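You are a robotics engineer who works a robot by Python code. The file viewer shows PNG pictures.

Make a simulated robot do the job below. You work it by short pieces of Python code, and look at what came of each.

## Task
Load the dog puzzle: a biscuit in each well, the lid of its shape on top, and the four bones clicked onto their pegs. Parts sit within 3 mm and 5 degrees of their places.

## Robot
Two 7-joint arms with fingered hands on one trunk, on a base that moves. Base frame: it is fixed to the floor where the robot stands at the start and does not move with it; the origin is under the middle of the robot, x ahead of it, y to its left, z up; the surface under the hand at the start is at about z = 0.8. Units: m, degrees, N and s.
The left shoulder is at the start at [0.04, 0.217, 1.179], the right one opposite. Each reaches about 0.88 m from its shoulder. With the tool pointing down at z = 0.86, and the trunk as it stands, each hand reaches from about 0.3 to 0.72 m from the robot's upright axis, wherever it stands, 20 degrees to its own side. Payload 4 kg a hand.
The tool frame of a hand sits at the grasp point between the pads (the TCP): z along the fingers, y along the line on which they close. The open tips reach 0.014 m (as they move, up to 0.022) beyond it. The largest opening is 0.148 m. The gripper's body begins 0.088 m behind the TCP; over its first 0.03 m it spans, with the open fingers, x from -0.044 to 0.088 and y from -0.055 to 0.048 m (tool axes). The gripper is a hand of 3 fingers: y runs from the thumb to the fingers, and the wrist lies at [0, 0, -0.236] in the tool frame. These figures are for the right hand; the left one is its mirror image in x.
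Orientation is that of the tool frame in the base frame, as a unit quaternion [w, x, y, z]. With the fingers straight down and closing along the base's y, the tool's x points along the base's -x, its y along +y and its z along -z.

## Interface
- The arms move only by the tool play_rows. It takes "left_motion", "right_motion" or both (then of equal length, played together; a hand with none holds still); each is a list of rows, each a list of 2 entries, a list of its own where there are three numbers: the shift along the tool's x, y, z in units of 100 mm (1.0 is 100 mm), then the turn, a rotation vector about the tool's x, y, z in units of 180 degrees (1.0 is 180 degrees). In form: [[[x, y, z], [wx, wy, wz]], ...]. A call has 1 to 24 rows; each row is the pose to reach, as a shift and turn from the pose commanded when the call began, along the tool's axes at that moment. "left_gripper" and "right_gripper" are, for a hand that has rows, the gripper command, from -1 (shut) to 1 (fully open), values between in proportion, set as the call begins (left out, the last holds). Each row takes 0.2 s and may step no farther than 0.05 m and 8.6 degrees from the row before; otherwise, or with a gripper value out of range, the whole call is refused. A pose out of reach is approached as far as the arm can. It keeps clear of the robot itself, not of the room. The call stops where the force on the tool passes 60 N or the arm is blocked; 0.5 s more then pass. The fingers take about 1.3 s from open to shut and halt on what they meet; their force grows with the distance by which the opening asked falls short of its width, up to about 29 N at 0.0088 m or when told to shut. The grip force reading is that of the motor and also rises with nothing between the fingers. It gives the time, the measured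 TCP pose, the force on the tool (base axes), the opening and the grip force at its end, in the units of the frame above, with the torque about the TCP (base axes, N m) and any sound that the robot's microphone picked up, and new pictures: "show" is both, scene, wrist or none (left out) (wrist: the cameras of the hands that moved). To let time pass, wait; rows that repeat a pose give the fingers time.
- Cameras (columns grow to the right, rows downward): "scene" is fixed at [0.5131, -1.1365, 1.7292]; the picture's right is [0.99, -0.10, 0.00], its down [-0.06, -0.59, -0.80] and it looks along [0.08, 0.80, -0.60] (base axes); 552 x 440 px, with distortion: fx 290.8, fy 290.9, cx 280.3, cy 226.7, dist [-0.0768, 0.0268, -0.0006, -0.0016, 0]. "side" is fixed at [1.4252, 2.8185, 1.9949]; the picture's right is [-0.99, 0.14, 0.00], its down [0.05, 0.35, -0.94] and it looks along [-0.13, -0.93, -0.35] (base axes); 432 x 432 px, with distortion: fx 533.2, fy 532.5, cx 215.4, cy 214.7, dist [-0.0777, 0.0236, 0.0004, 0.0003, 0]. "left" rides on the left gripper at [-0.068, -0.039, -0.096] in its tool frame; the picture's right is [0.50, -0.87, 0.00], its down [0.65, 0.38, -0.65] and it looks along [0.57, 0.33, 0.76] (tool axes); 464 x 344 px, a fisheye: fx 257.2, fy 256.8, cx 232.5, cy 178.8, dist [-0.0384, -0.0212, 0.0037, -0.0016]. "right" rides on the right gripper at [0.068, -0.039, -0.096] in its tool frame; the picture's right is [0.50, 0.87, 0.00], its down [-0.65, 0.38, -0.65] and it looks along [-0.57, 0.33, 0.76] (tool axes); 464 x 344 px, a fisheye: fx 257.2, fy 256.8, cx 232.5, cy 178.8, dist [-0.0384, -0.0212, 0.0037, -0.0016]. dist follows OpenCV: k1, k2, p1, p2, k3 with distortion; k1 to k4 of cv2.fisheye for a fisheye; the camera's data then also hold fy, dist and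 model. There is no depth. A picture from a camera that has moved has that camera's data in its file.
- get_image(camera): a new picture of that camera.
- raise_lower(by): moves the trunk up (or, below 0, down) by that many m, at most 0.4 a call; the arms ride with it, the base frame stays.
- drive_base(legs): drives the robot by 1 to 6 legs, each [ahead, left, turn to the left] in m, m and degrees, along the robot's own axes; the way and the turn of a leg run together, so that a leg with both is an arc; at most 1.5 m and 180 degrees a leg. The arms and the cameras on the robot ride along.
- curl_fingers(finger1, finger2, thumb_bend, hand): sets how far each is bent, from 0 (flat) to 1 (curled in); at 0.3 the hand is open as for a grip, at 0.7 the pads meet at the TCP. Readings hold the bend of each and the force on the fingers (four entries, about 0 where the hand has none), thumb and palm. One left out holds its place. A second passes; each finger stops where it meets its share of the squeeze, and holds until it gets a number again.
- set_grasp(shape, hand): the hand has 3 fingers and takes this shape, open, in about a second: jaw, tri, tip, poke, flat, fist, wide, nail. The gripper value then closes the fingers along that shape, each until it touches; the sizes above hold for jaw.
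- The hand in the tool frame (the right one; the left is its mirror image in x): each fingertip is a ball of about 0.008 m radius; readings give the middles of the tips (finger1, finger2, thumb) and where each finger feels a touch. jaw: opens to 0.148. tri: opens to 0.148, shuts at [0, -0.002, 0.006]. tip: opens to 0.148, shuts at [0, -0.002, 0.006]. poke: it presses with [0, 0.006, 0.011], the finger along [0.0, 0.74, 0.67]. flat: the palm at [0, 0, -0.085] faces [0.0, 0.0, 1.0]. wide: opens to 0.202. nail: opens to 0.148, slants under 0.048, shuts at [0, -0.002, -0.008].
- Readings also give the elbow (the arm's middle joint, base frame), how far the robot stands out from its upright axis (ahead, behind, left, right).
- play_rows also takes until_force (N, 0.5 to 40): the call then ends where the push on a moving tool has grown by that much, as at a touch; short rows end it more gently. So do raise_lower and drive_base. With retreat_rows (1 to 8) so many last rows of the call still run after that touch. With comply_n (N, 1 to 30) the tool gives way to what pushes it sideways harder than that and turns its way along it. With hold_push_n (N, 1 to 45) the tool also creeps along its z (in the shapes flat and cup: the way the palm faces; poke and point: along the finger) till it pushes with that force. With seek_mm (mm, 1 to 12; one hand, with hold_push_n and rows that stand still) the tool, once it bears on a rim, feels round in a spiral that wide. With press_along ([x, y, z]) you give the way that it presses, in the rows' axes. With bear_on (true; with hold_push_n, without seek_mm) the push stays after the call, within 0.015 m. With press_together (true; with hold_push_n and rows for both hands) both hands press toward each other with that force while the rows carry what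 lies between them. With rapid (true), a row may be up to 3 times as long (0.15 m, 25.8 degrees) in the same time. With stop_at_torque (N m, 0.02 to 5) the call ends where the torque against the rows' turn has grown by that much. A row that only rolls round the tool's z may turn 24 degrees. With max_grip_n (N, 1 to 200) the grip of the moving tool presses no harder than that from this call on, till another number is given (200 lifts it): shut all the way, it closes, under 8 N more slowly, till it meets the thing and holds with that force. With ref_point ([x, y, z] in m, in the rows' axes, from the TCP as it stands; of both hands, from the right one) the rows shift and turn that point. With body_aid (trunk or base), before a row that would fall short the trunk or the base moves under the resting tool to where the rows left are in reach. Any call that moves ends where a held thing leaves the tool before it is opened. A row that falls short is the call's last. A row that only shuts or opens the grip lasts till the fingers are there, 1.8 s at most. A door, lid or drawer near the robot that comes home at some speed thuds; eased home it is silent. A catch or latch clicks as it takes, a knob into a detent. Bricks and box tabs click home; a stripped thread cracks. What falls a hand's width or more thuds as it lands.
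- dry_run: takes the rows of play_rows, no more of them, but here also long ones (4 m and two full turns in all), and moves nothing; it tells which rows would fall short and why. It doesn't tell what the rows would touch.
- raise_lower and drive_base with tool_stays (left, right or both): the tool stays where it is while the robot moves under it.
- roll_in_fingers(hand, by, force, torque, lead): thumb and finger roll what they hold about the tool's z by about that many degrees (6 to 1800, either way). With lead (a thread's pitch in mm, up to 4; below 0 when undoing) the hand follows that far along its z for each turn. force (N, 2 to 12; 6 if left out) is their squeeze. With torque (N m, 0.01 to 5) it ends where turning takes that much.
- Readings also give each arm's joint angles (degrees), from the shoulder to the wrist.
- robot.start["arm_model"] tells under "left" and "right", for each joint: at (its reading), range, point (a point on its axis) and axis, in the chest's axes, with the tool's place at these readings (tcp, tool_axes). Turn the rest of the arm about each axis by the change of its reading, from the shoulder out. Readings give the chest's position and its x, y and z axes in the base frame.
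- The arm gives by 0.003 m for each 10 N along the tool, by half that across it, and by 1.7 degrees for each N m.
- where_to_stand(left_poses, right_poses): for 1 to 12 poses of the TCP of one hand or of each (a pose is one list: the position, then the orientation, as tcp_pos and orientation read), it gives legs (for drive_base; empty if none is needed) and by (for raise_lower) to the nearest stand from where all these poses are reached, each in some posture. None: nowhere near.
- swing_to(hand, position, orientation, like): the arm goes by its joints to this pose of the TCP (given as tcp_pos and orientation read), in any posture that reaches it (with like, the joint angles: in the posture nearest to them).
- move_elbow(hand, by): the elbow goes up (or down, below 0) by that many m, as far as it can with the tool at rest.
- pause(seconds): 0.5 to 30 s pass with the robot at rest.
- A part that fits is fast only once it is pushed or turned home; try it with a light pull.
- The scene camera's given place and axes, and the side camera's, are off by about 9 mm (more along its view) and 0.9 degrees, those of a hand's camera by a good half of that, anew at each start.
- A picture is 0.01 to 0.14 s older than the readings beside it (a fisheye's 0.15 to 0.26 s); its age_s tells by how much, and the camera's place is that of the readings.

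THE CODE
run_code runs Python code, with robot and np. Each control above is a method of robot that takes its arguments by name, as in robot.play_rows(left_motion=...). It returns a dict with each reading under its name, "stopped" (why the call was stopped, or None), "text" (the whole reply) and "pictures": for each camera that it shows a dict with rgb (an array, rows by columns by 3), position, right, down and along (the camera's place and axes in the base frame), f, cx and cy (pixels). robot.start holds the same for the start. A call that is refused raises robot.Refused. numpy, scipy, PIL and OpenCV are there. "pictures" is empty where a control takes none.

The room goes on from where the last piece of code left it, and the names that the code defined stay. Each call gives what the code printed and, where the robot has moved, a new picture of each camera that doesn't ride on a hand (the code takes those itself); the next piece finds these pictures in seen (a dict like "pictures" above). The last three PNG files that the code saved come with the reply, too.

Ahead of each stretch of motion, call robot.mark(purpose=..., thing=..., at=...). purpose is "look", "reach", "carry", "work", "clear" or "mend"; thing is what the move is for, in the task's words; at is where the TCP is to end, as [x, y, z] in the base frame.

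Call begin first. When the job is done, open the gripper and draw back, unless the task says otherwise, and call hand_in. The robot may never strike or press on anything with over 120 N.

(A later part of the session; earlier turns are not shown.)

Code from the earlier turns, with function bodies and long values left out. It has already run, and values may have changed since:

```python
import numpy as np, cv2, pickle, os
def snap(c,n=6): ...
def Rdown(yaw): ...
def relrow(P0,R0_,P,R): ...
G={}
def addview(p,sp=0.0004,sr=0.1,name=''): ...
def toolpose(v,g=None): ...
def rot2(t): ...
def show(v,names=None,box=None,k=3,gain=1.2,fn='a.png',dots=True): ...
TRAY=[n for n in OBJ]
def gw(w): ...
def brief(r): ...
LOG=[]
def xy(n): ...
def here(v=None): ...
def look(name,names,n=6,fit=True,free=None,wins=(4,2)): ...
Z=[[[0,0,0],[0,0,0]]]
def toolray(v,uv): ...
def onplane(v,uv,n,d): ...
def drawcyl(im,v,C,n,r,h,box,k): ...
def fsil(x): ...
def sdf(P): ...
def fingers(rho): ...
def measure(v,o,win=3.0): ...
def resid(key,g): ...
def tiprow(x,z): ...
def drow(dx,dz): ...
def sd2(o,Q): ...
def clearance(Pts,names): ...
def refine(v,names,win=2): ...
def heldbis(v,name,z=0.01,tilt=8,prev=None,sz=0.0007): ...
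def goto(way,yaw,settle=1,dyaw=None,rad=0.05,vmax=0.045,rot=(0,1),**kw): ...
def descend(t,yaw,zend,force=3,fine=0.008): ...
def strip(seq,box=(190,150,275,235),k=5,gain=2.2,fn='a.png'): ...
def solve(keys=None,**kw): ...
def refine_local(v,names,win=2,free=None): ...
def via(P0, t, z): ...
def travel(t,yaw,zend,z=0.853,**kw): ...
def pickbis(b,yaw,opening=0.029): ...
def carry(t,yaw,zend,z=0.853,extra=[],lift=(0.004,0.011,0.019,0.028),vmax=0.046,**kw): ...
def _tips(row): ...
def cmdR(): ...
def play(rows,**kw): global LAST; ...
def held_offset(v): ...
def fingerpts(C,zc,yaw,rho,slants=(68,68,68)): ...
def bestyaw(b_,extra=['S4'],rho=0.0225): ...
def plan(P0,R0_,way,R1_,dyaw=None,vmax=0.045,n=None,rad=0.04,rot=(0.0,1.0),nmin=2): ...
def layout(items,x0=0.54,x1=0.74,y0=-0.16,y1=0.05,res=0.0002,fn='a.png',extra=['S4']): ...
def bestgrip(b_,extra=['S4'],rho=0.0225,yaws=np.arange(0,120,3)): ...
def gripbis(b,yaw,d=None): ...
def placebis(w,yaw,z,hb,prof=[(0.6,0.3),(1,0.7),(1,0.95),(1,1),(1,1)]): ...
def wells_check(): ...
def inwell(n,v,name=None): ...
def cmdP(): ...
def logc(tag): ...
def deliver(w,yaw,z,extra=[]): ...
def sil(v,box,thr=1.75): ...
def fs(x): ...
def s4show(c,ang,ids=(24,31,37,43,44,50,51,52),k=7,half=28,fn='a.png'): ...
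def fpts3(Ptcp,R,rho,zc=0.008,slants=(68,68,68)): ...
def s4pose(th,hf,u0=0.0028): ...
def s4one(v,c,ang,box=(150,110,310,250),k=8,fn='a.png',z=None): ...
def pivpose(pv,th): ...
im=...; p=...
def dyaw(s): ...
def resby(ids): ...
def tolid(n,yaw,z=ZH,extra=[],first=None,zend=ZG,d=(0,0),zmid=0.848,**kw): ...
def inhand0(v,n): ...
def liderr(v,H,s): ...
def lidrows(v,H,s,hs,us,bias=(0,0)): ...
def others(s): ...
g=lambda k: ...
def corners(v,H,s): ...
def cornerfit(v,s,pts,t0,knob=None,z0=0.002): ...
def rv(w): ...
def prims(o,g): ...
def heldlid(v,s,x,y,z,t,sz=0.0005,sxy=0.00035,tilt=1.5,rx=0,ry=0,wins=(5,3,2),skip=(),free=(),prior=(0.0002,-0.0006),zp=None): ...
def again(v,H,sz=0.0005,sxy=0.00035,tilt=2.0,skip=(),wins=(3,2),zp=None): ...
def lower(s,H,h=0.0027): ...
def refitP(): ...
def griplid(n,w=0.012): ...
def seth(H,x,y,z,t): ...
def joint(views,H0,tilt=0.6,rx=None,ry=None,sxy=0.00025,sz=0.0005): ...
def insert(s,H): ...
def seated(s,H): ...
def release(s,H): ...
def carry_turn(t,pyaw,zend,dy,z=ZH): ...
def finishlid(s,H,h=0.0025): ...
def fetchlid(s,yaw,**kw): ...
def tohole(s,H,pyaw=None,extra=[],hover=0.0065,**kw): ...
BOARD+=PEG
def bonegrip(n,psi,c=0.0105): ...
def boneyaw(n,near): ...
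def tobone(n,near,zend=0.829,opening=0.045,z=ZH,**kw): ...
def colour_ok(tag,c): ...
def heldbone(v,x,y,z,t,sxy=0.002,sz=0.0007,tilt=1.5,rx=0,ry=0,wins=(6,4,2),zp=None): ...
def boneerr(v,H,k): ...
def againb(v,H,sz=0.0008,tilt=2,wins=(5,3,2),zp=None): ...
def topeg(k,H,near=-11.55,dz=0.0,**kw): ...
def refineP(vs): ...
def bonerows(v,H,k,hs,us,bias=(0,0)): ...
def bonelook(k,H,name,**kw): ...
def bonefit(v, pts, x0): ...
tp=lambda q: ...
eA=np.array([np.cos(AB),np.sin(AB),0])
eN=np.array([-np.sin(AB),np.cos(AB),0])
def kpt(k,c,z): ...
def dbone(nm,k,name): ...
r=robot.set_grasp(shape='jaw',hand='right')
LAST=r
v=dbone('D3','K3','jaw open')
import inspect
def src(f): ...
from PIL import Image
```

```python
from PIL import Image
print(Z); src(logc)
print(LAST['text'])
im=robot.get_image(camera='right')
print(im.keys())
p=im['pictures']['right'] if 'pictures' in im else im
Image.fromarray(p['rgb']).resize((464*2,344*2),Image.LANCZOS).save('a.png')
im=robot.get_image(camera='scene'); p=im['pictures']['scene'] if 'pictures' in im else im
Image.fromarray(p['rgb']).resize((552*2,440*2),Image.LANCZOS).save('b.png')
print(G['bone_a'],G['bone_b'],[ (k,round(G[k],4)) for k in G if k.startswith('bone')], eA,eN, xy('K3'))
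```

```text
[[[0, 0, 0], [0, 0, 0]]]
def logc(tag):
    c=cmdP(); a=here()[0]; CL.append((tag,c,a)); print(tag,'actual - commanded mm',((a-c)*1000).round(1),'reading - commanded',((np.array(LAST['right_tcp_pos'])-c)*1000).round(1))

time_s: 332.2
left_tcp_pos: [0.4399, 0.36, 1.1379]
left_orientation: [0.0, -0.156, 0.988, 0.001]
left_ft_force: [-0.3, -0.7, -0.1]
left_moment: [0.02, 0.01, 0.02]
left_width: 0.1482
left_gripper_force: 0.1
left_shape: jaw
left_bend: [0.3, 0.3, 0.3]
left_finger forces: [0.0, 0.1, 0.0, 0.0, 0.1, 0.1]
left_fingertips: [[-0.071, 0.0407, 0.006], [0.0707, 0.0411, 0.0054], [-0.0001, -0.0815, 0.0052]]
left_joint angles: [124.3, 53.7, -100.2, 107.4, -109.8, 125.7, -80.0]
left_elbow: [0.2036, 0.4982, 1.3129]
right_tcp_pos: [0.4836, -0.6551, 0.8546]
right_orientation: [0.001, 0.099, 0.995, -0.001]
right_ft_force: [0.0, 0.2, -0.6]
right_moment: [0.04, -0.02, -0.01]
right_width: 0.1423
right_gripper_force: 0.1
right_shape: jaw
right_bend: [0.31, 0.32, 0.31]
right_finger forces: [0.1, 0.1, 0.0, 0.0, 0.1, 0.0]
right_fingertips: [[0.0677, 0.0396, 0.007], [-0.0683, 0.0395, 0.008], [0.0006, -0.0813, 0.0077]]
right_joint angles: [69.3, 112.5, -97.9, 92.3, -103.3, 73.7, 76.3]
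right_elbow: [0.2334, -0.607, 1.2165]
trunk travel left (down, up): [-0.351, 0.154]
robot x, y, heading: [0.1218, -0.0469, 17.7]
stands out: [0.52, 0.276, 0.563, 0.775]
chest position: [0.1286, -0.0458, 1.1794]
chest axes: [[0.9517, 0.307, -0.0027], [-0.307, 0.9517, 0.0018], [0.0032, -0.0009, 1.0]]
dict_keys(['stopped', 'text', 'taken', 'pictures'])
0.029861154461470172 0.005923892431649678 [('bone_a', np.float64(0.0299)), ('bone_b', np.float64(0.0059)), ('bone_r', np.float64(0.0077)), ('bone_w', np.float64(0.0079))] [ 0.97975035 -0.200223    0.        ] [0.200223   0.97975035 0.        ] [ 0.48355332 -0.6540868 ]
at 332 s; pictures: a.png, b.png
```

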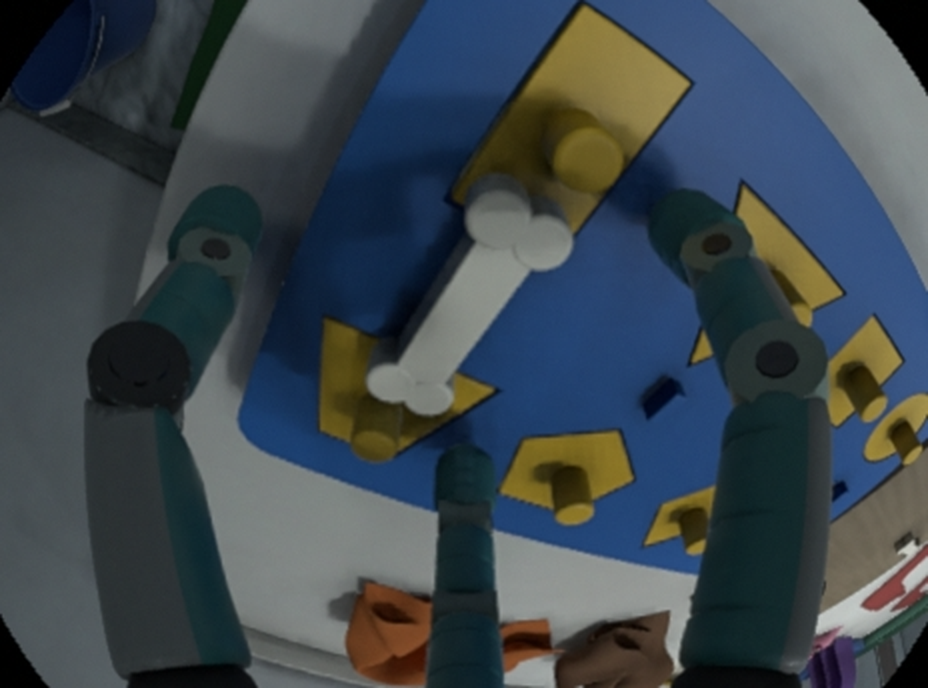

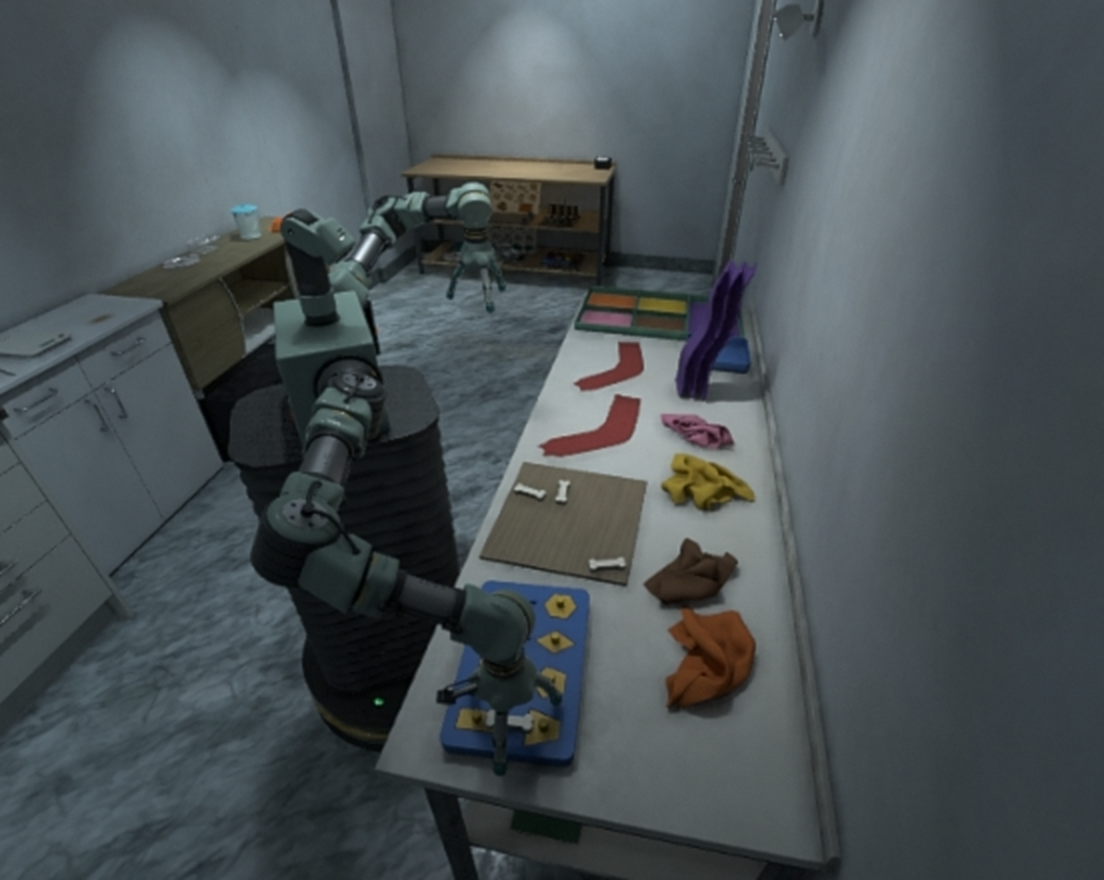

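```python
P0,Rr=here(); print(P0,kpt('K3',0.009,0.8436))
R1=Rdown(-11.55)
robot.mark(purpose='reach',thing='bone',at=[float(a) for a in kpt('K3',0.006,0.8436)])
rows=[relrow(P0,Rr,kpt('K3',c,z),R1) for c,z in [(0.003,0.858),(0.006,0.858),(0.0085,0.8575),(0.009,0.856),(0.009,0.853),(0.009,0.8495),(0.009,0.8465),(0.009,0.8445),(0.009,0.8445)]]
r=play(rows,right_gripper=gw(0.042),until_force=3)
v=dbone('D3','K3','straddle')
P,R=here(); print('c',(P-kpt('K3',0,P[2]))@eN,'a',(P-kpt('K3',0,P[2]))@eA)
```

```text
[ 0.48255812 -0.65293023  0.85695503] [ 0.48535533 -0.64526905  0.8436    ]
stopped None; time_s 334.6; tcp_pos [0.4861, -0.6473, 0.8437]; ft_force [0.5, -0.1, 0.2]; moment [0.0, 0.0, 0.05]; width 0.0409; gripper_force 0.0; finger forces [0.0, 0.0, 0.0, 0.1, 0.0, 0.1]; fingertips [[0.0207, 0.0118, 0.0055], [-0.0206, 0.0121, 0.0049], [-0.0002, -0.0289, 0.005]]; joint angles [69.6, 111.4, -99.8, 92.6, -102.6, 71.4, 78.1]; yaw -11.48 chest z 1.1795
   > right joints allow a turn about the tool's z of: [100.0, -250.0]
n 856 median|r| 0.217 >1px 0.012
[ 0.48657918 -0.64622759  0.84310864]
bone error along/across mm [-0.07 -0.57] deg 0.63 bottom over board 0.8 lean along/across [-0.1  1.8]
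c 0.008305916237490676 a 0.0013909937148172773
at 335 s; pictures: scene, side, a.png
```

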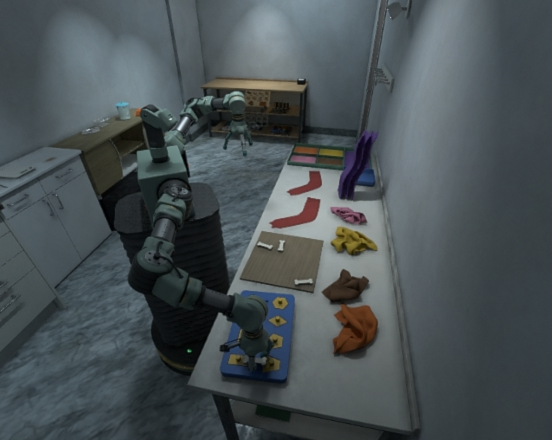

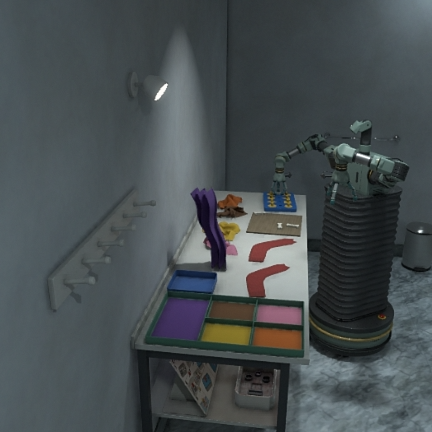

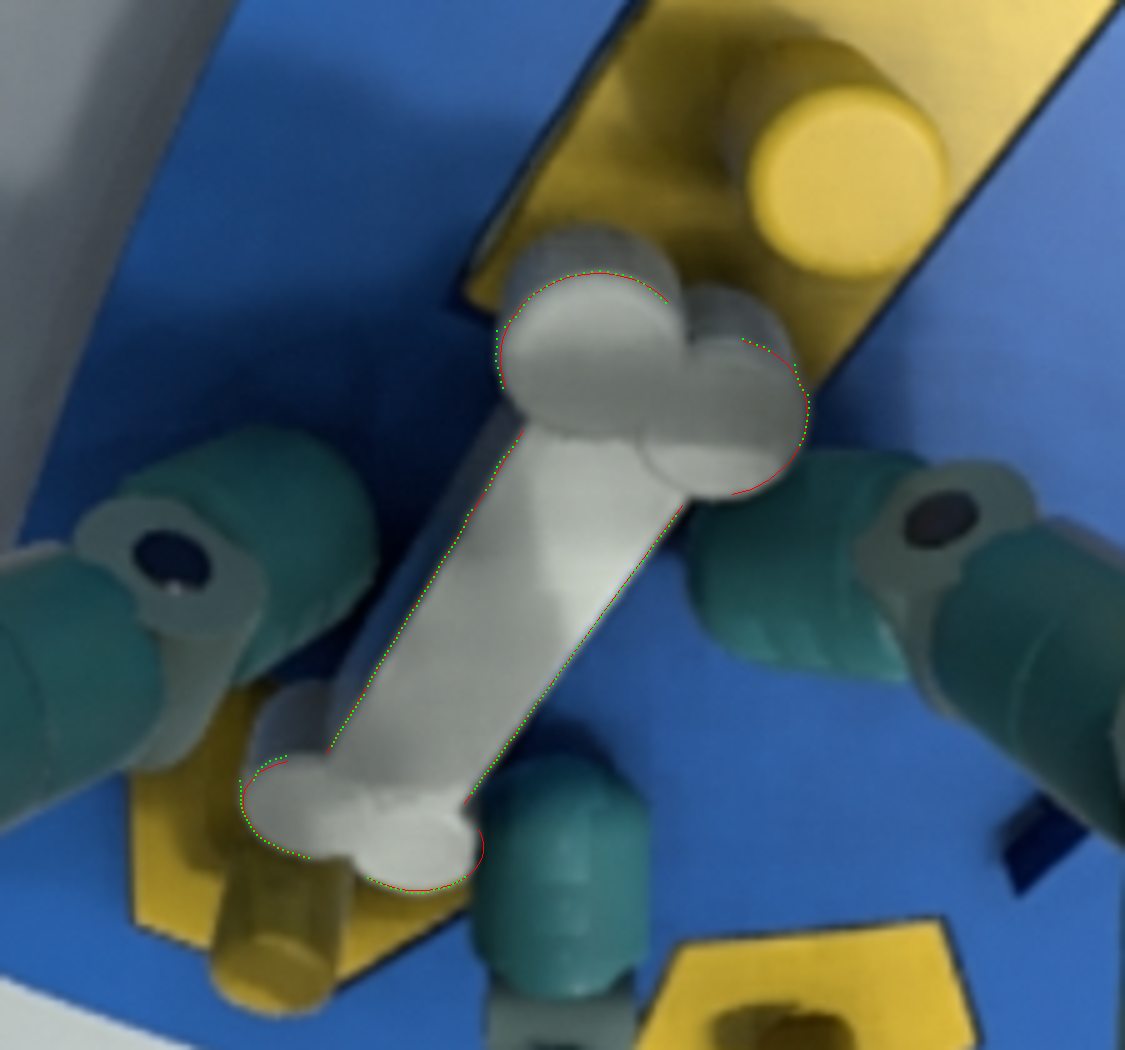

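```python
P0,Rr=here()
robot.mark(purpose='work',thing='bone',at=[float(a) for a in kpt('K3',0.007,0.8436)])
d=-0.0014*eN-0.0008*eA+np.array([0,0,0.0003])
rows=[relrow(P0,Rr,P0+d,Rr)]*3
r=play(rows,right_gripper=gw(0.0255))
v=dbone('D3','K3','grip')
P,R=here(); print('c',(P-kpt('K3',0,P[2]))@eN,'a',(P-kpt('K3',0,P[2]))@eA)
```

```text
stopped None; time_s 336.6; tcp_pos [0.4843, -0.6487, 0.8455]; ft_force [-0.1, -1.6, -0.4]; moment [-0.06, 0.02, 0.01]; width 0.0264; gripper_force 2.3; finger forces [0.2, 0.5, 0.1, 0.1, 2.2, 0.0]; fingertips [[0.0158, 0.0083, 0.0053], [-0.0149, 0.0077, 0.0051], [-0.0001, -0.0217, 0.0055]]; joint angles [69.5, 111.7, -99.7, 92.7, -102.6, 71.5, 77.9]; yaw -11.48 chest z 1.1795
   > left_mean force: [0.2, -0.09, -0.07]
   > right_mean force: [-0.03, -0.9, 0.04]
   > right_touch: [-, [-0.0145, 0.0013, 0.0051], [-0.0002, -0.0146, 0.0065]]
   > right joints allow a turn about the tool's z of: [100.0, -250.0]
n 870 median|r| 0.227 >1px 0.014
[ 0.48515685 -0.64721719  0.84385813]
bone error along/across mm [-0.02 -0.4 ] deg 0.59 bottom over board 0.7 lean along/across [-0.   1.1]
c 0.007051563811049422 a 0.00019560836386003436
at 337 s; pictures: scene, side, a.png
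```

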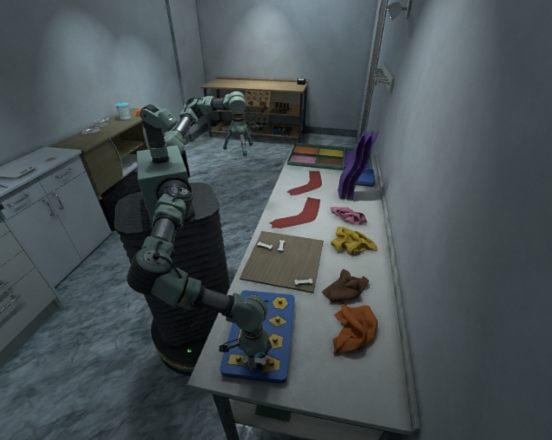

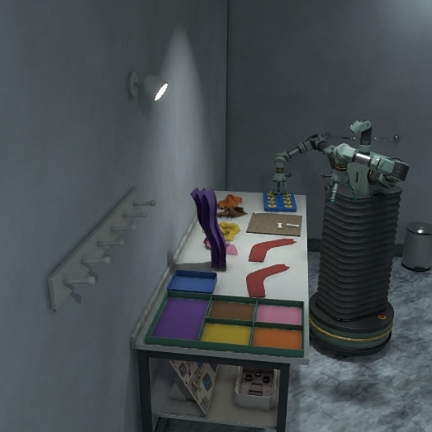

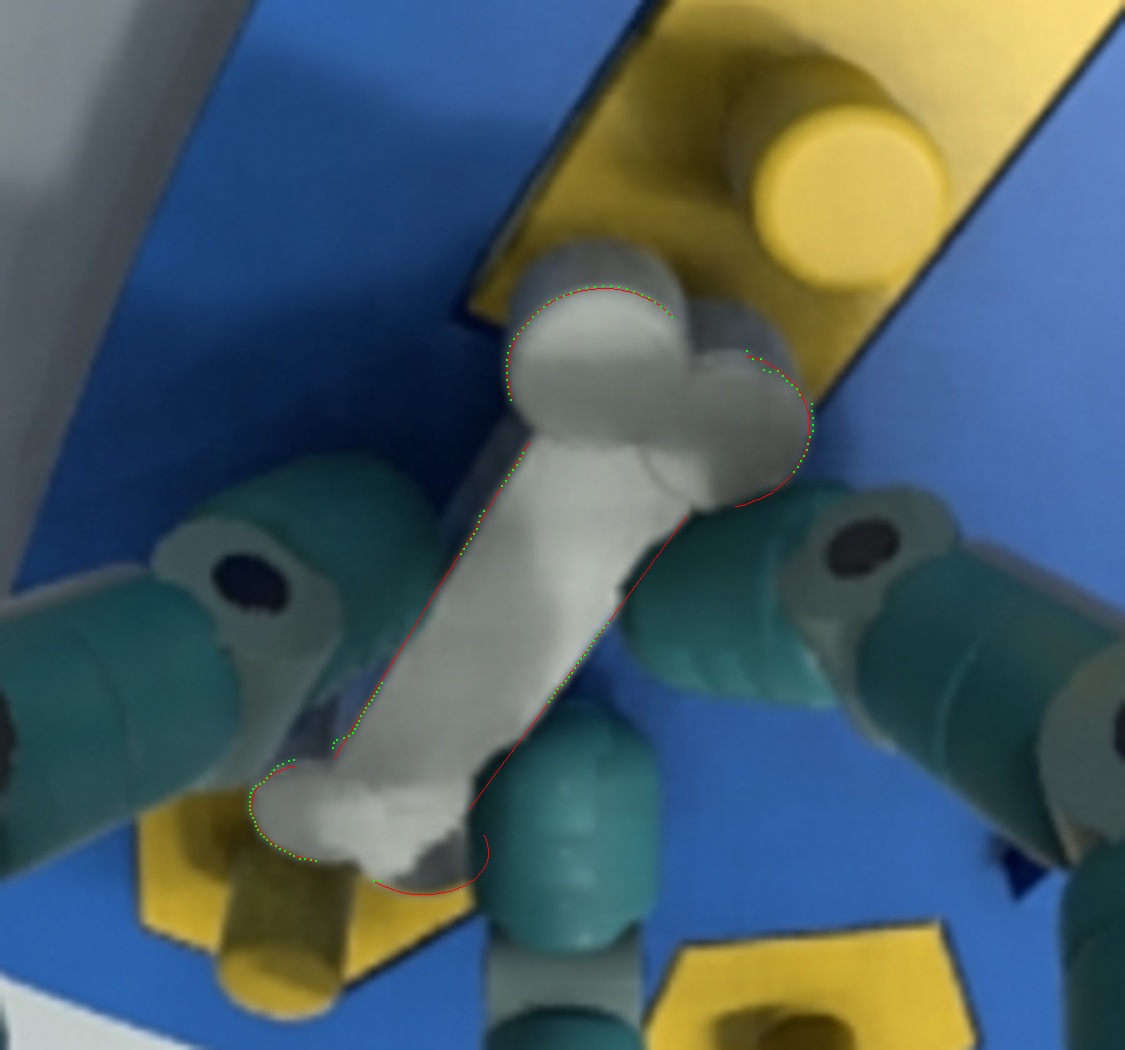

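```python
P0,Rr=here()
d=-0.0009*eN
r=play([relrow(P0,Rr,P0+d,Rr)]*2,right_gripper=gw(0.022))
v=dbone('D3','K3','grip2')
P,R=here(); print('c',(P-kpt('K3',0,P[2]))@eN,'a',(P-kpt('K3',0,P[2]))@eA)
```

```text
stopped None; time_s 338.7; tcp_pos [0.4841, -0.6492, 0.8456]; ft_force [0.8, 0.9, 2.0]; moment [-0.06, -0.03, -0.03]; width 0.023; gripper_force 6.0; finger forces [4.3, 4.5, 0.0, 0.0, 7.9, 0.1]; fingertips [[0.0113, 0.0065, 0.004], [-0.0109, 0.0067, 0.004], [-0.0001, -0.0203, 0.0047]]; joint angles [69.5, 111.7, -99.8, 92.5, -102.3, 71.4, 77.6]; yaw -11.48 chest z 1.1795
   > right_touch: [[0.0101, 0.001, 0.0041], [-0.0106, 0.0011, 0.0035], [0.0003, -0.0155, 0.0046]]
   > right joints allow a turn about the tool's z of: [100.0, -250.0]
n 874 median|r| 0.239 >1px 0.009
[ 0.48509283 -0.64793164  0.84413828]
bone error along/across mm [-0.08 -0.46] deg 0.76 bottom over board 0.7 lean along/across [-0.1  1.3]
c 0.00633876801995882 a 0.0002759342530136856
at 339 s; pictures: scene, side, a.png
```

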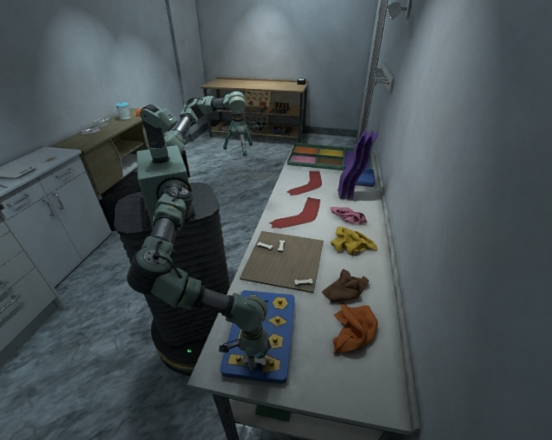

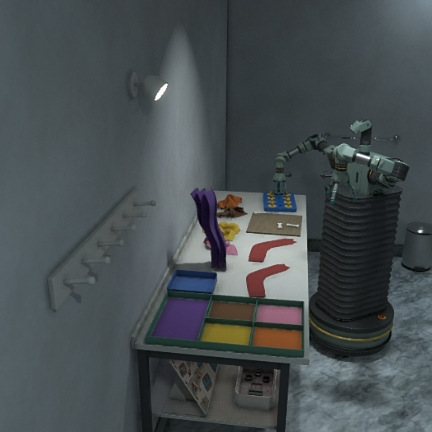

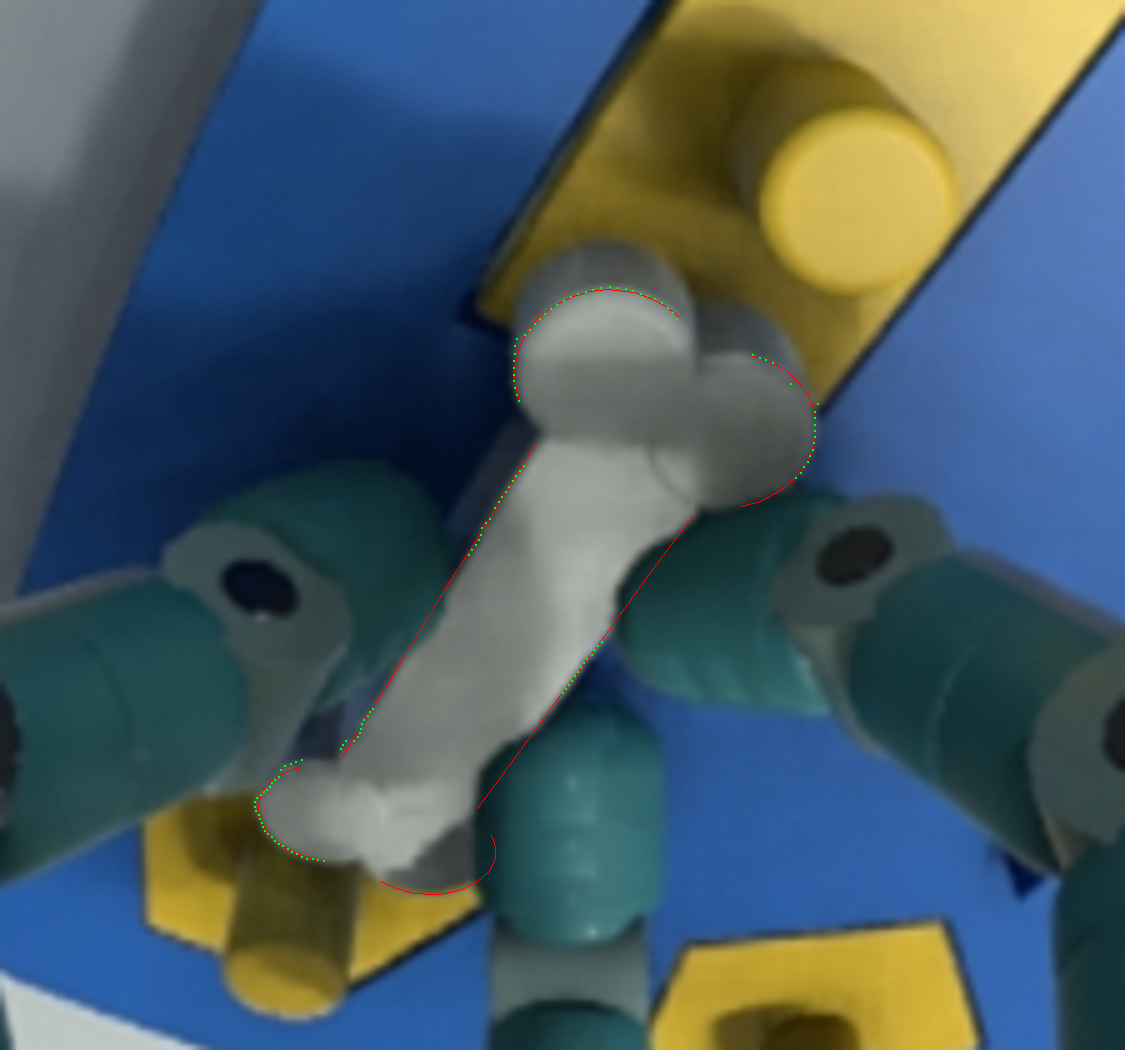

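```python
P0,Rr=here()
robot.mark(purpose='work',thing='bone',at=[float(a) for a in P0+[0,0,0.003]])
r=play([relrow(P0,Rr,P0+[0,0,z],Rr) for z in (0.0007,0.0014,0.0021,0.0028,0.0028,0.0028)],until_force=4)
v=dbone('D3','K3','pull')
```

```text
stopped None; time_s 340.5; tcp_pos [0.485, -0.6498, 0.8467]; ft_force [-0.3, 0.9, -1.0]; moment [0.01, 0.04, 0.01]; width 0.0227; gripper_force 2.9; finger forces [1.7, 2.1, 0.1, 0.1, 2.9, 0.0]; fingertips [[0.014, 0.0093, 0.0053], [-0.0135, 0.0088, 0.0052], [0.0006, -0.0189, 0.006]]; joint angles [69.3, 111.8, -99.3, 92.4, -102.3, 71.8, 77.4]; yaw -11.48 chest z 1.1795
   > left_mean force: [-0.1, 0.08, 0.01]
   > right_mean force: [-0.06, 1.44, -1.85]
   > right_touch: [[0.0136, 0.0024, 0.005], [-0.0128, 0.0019, 0.0052], [-0.0001, -0.0136, 0.0058]]
   > right joints allow a turn about the tool's z of: [100.0, -250.0]
n 869 median|r| 0.227 >1px 0.012
[ 0.48496746 -0.64856014  0.84549859]
bone error along/across mm [-0.36 -0.79] deg 1.12 bottom over board 1.0 lean along/across [0.2 2.7]
at 340 s; pictures: scene, side, a.png
```

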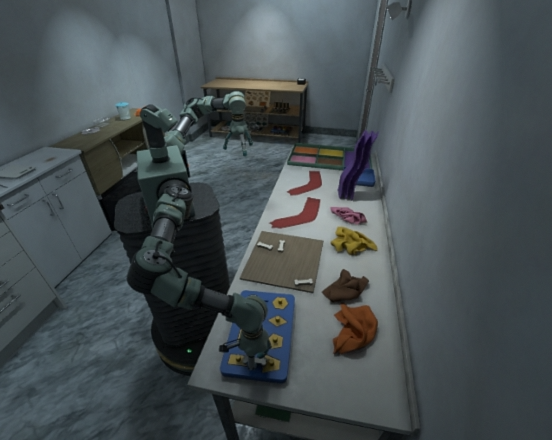

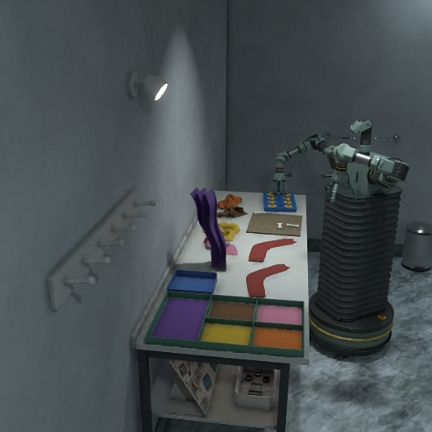

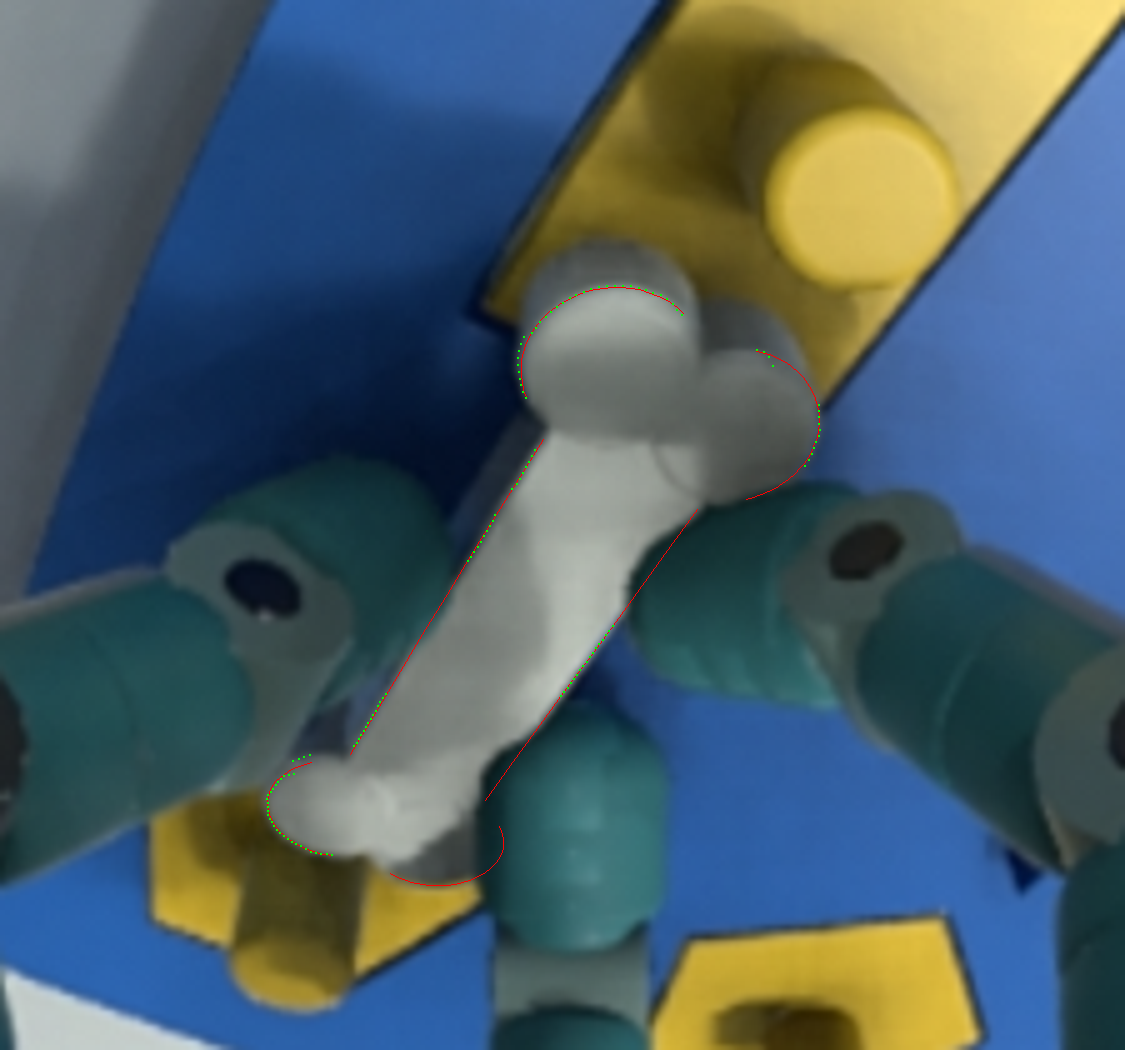

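```python
def tobonej(n,near,zend=0.843,opening=0.043,z=0.878,c=0.0095,dyaw=None,**kw):
    psi=boneyaw(n,near); t=bonegrip(n,psi,c); P0,Rr=here(); y=Rr[:,1]*[1,1,0]
    robot.mark(purpose='reach',thing='bone',at=[float(t[0]),float(t[1]),0.8255])
    pre=[0.002*y,0.003*y+[0,0,0.004],0.003*y+[0,0,0.013]]
    rows=[relrow(P0,Rr,P0+u,Rr) for u in pre]; P1=P0+pre[-1]
    way=[[P1[0],P1[1],z]]+via(P0,t,z)+[[t[0],t[1],z-0.008],[t[0],t[1],zend]]
    for a,w_ in plan(P1,Rr,way,Rdown(psi),rad=0.02,vmax=0.048,rot=(0.1,0.92),dyaw=dyaw):
        rows.append([list(map(float,np.array(a)+Rr.T@(P1-P0)/0.1)),w_])
    rows.append(rows[-1]); assert len(rows)<=24,len(rows)
    tx=robot.dry_run(right_motion=rows)['text']; assert tx.startswith('every row is in reach'),tx
    r=play(rows,right_gripper=gw(opening),**kw)
    v=look(n+' hover',TRAY+BOARD,wins=(6,4,2)); refine_local(v,TRAY); print(here()[0],xy(n),np.degrees(G[n+'.t']).round(1)); return v
v=tobonej('N0',0)
show(v,None,None,3,gain=1.3,fn='a.png')
```

```text
stopped None; time_s 344.1; tcp_pos [0.6916, -0.3102, 0.8443]; ft_force [-0.7, 0.0, 0.0]; moment [-0.02, -0.02, -0.03]; width 0.0437; gripper_force 0.0; finger forces [0.0, 0.1, 0.0, 0.1, 0.0, 0.0]; fingertips [[0.0247, 0.0145, 0.0056], [-0.0244, 0.0134, 0.0064], [0.0001, -0.0307, 0.0052]]; joint angles [68.3, 66.4, -78.8, 97.1, -130.3, 98.8, 107.8]; yaw 0.34 chest z 1.1825
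   > right joints allow a turn about the tool's z of: [70.0, -290.0]
n 248 median|r| 0.257 >1px 0.069
[ 0.69174502 -0.30976484  0.84686328] [ 0.69238385 -0.31892713] -179.5
at 344 s; pictures: scene, side, a.png
```

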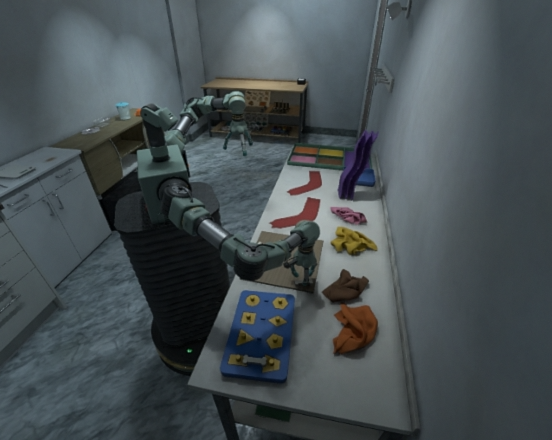

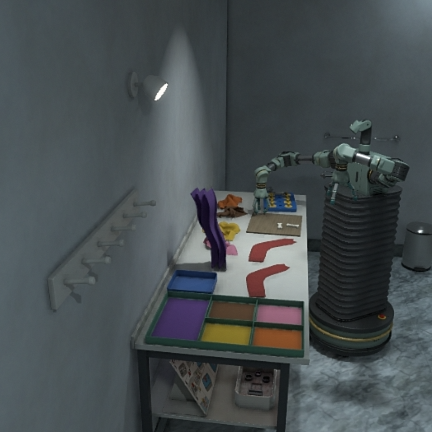

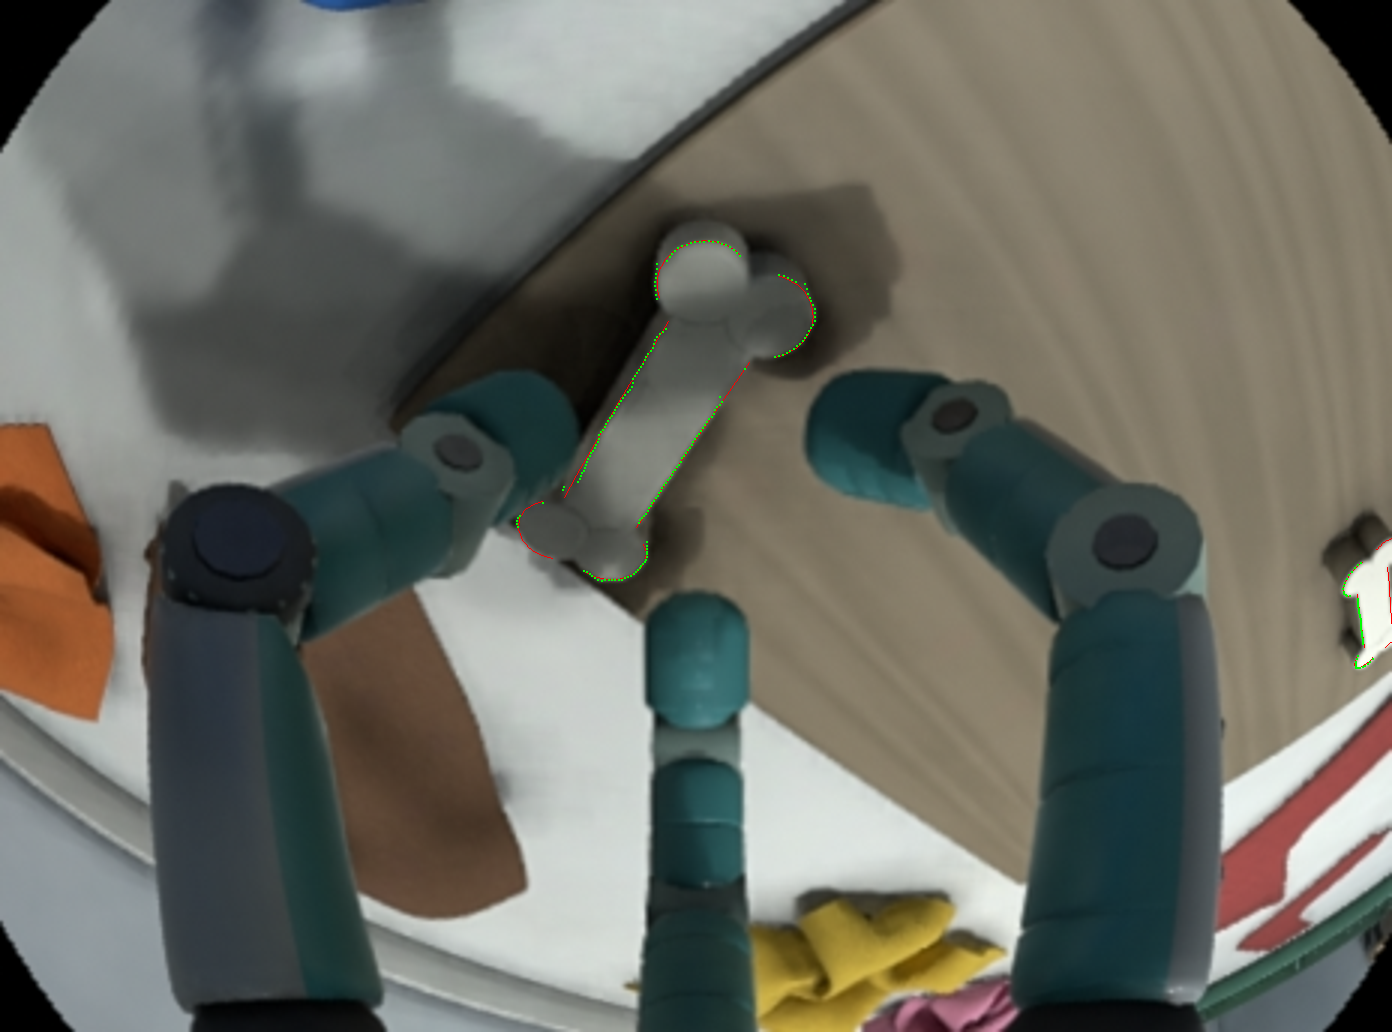

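```python
psi=boneyaw('N0',0); t=bonegrip('N0',psi,0.009)
r=descend(t,psi,0.8255,force=3,fine=0.004)
v=look('N0 down',['N0'],wins=(4,2)); print(here()[0]); print(inhand0(v,'N0'))
show(v,None,(120,40,345,250),5,gain=1.6,fn='a.png')
```

```text
stopped stopped in row 6 (right hand): the force on the tool changed by as much as was asked; the commanded pose now lies on the row's line, as far along as the tool got; time_s 346.1; tcp_pos [0.6933, -0.3096, 0.8239]; ft_force [0.4, 0.3, -1.2]; moment [-0.02, -0.04, -0.01]; width 0.0447; gripper_force 0.0; finger forces [0.1, 0.0, 0.0, 0.0, 0.1, 0.2]; fingertips [[0.025, 0.0147, 0.0052], [-0.0257, 0.0148, 0.0065], [0.0001, -0.0307, 0.0052]]; joint angles [65.6, 65.7, -78.4, 95.7, -129.8, 95.7, 108.5]; yaw 0.34 chest z 1.1825
   > right joints allow a turn about the tool's z of: [90.0, -290.0]
   > stopped in row 6 (right hand): the force on the tool changed by as much as was asked; the commanded pose now lies on the row's line, as far along as the tool got
n 204 median|r| 0.29 >1px 0.044
[ 0.69228158 -0.30963684  0.82512017]
(array([ 6.71242739e-05, -9.29841273e-03, -9.78015518e-04]), np.float64(-179.76330027196482))
at 346 s; pictures: scene, side, a.png
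```

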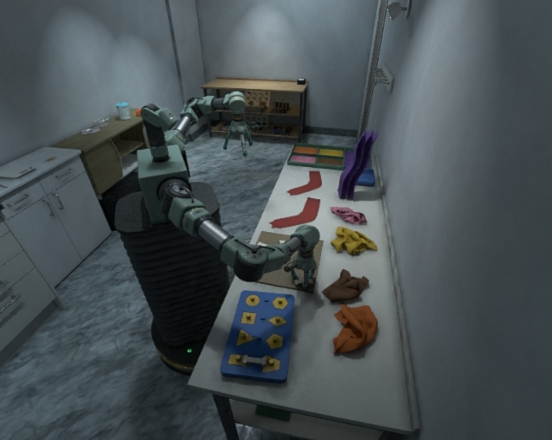

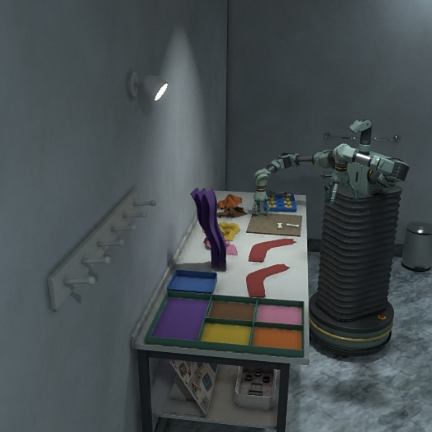

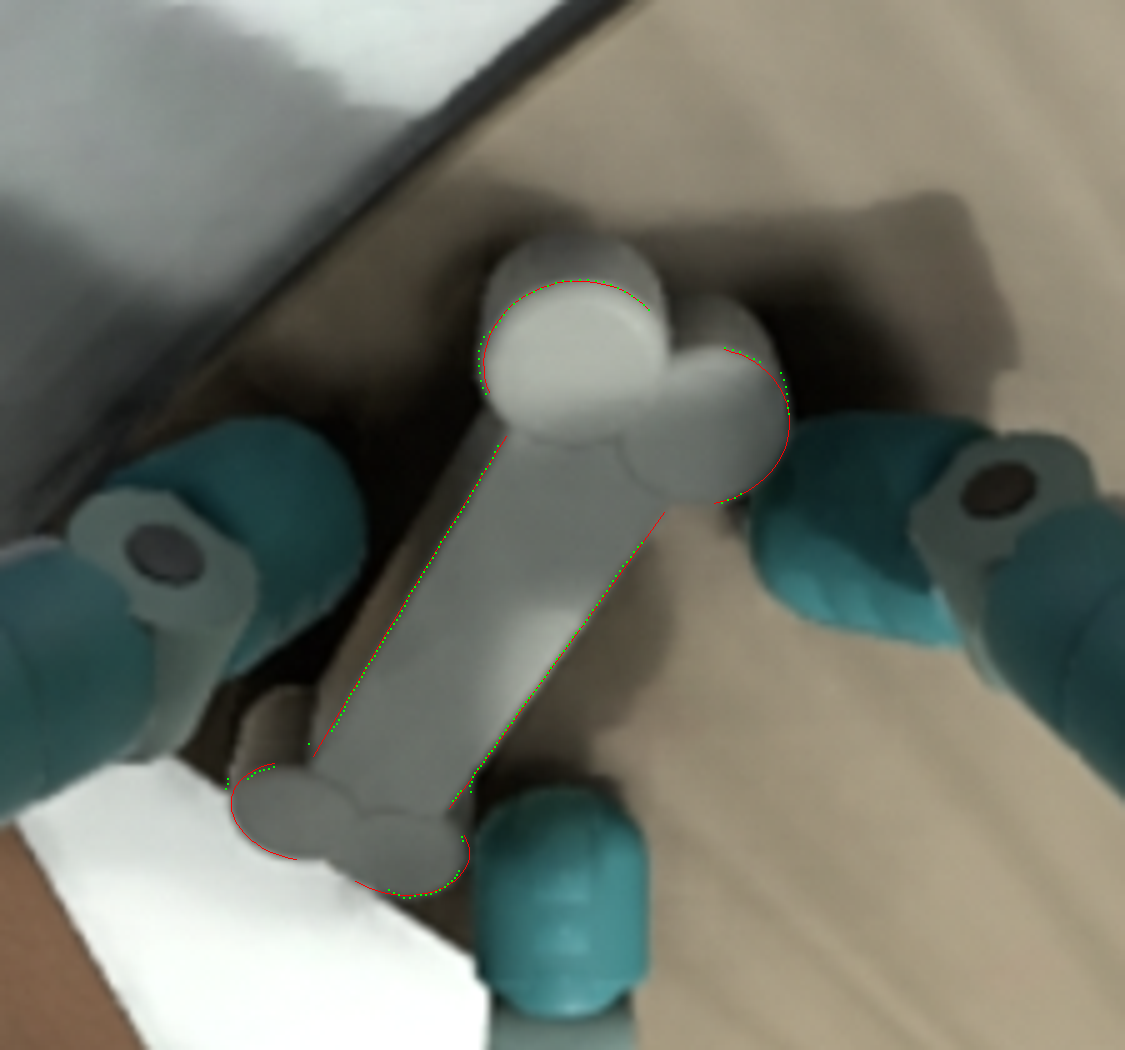

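```python
P0,Rr=here(); y=Rr[:,1]*[1,1,0]
d=-0.0025*y+np.array([0,0,0.0015])
r=play([relrow(P0,Rr,P0+d,Rr)]*3,right_gripper=gw(0.022))
q,tt=inhand0(v,'N0')
v=addview(snap('right',8),sp=0.0006,sr=0.15,name='N0 grip'); v['tips']=np.array(LAST['right_fingertips'])
TRAY.remove('N0')
H=heldbone(v,q[0],-0.0066,-0.0024,0,sz=0.001)
show(v,[H],(120,40,345,250),5,gain=1.6,fn='a.png')
```

```text
stopped None; time_s 347.3; tcp_pos [0.6929, -0.3131, 0.8263]; ft_force [0.0, -0.4, -0.2]; moment [0.0, 0.0, -0.04]; width 0.0284; gripper_force 24.3; finger forces [0.1, 0.0, 0.0, 0.1, 20.5, 0.1]; fingertips [[0.0049, 0.0065, -0.0003], [-0.0059, 0.0076, -0.0001], [0.0, -0.019, 0.0034]]; joint angles [65.7, 66.1, -78.3, 95.7, -129.7, 95.7, 108.1]; yaw 0.34 chest z 1.1825
   > left_mean force: [0.2, 0.24, 0.17]
   > right_mean force: [0.09, 0.25, 0.15]
   > right_touch: [-, -, [0.0006, -0.0144, 0.0028]]
   > right joints allow a turn about the tool's z of: [90.0, -290.0]
n 117 median|r| 0.292 >1px 0.154
HN67 x=-0.92 y=-7.22 z=-0.78 t=1.22 rx=-1.73 ry=0.37
at 347 s; pictures: scene, side, a.png
```

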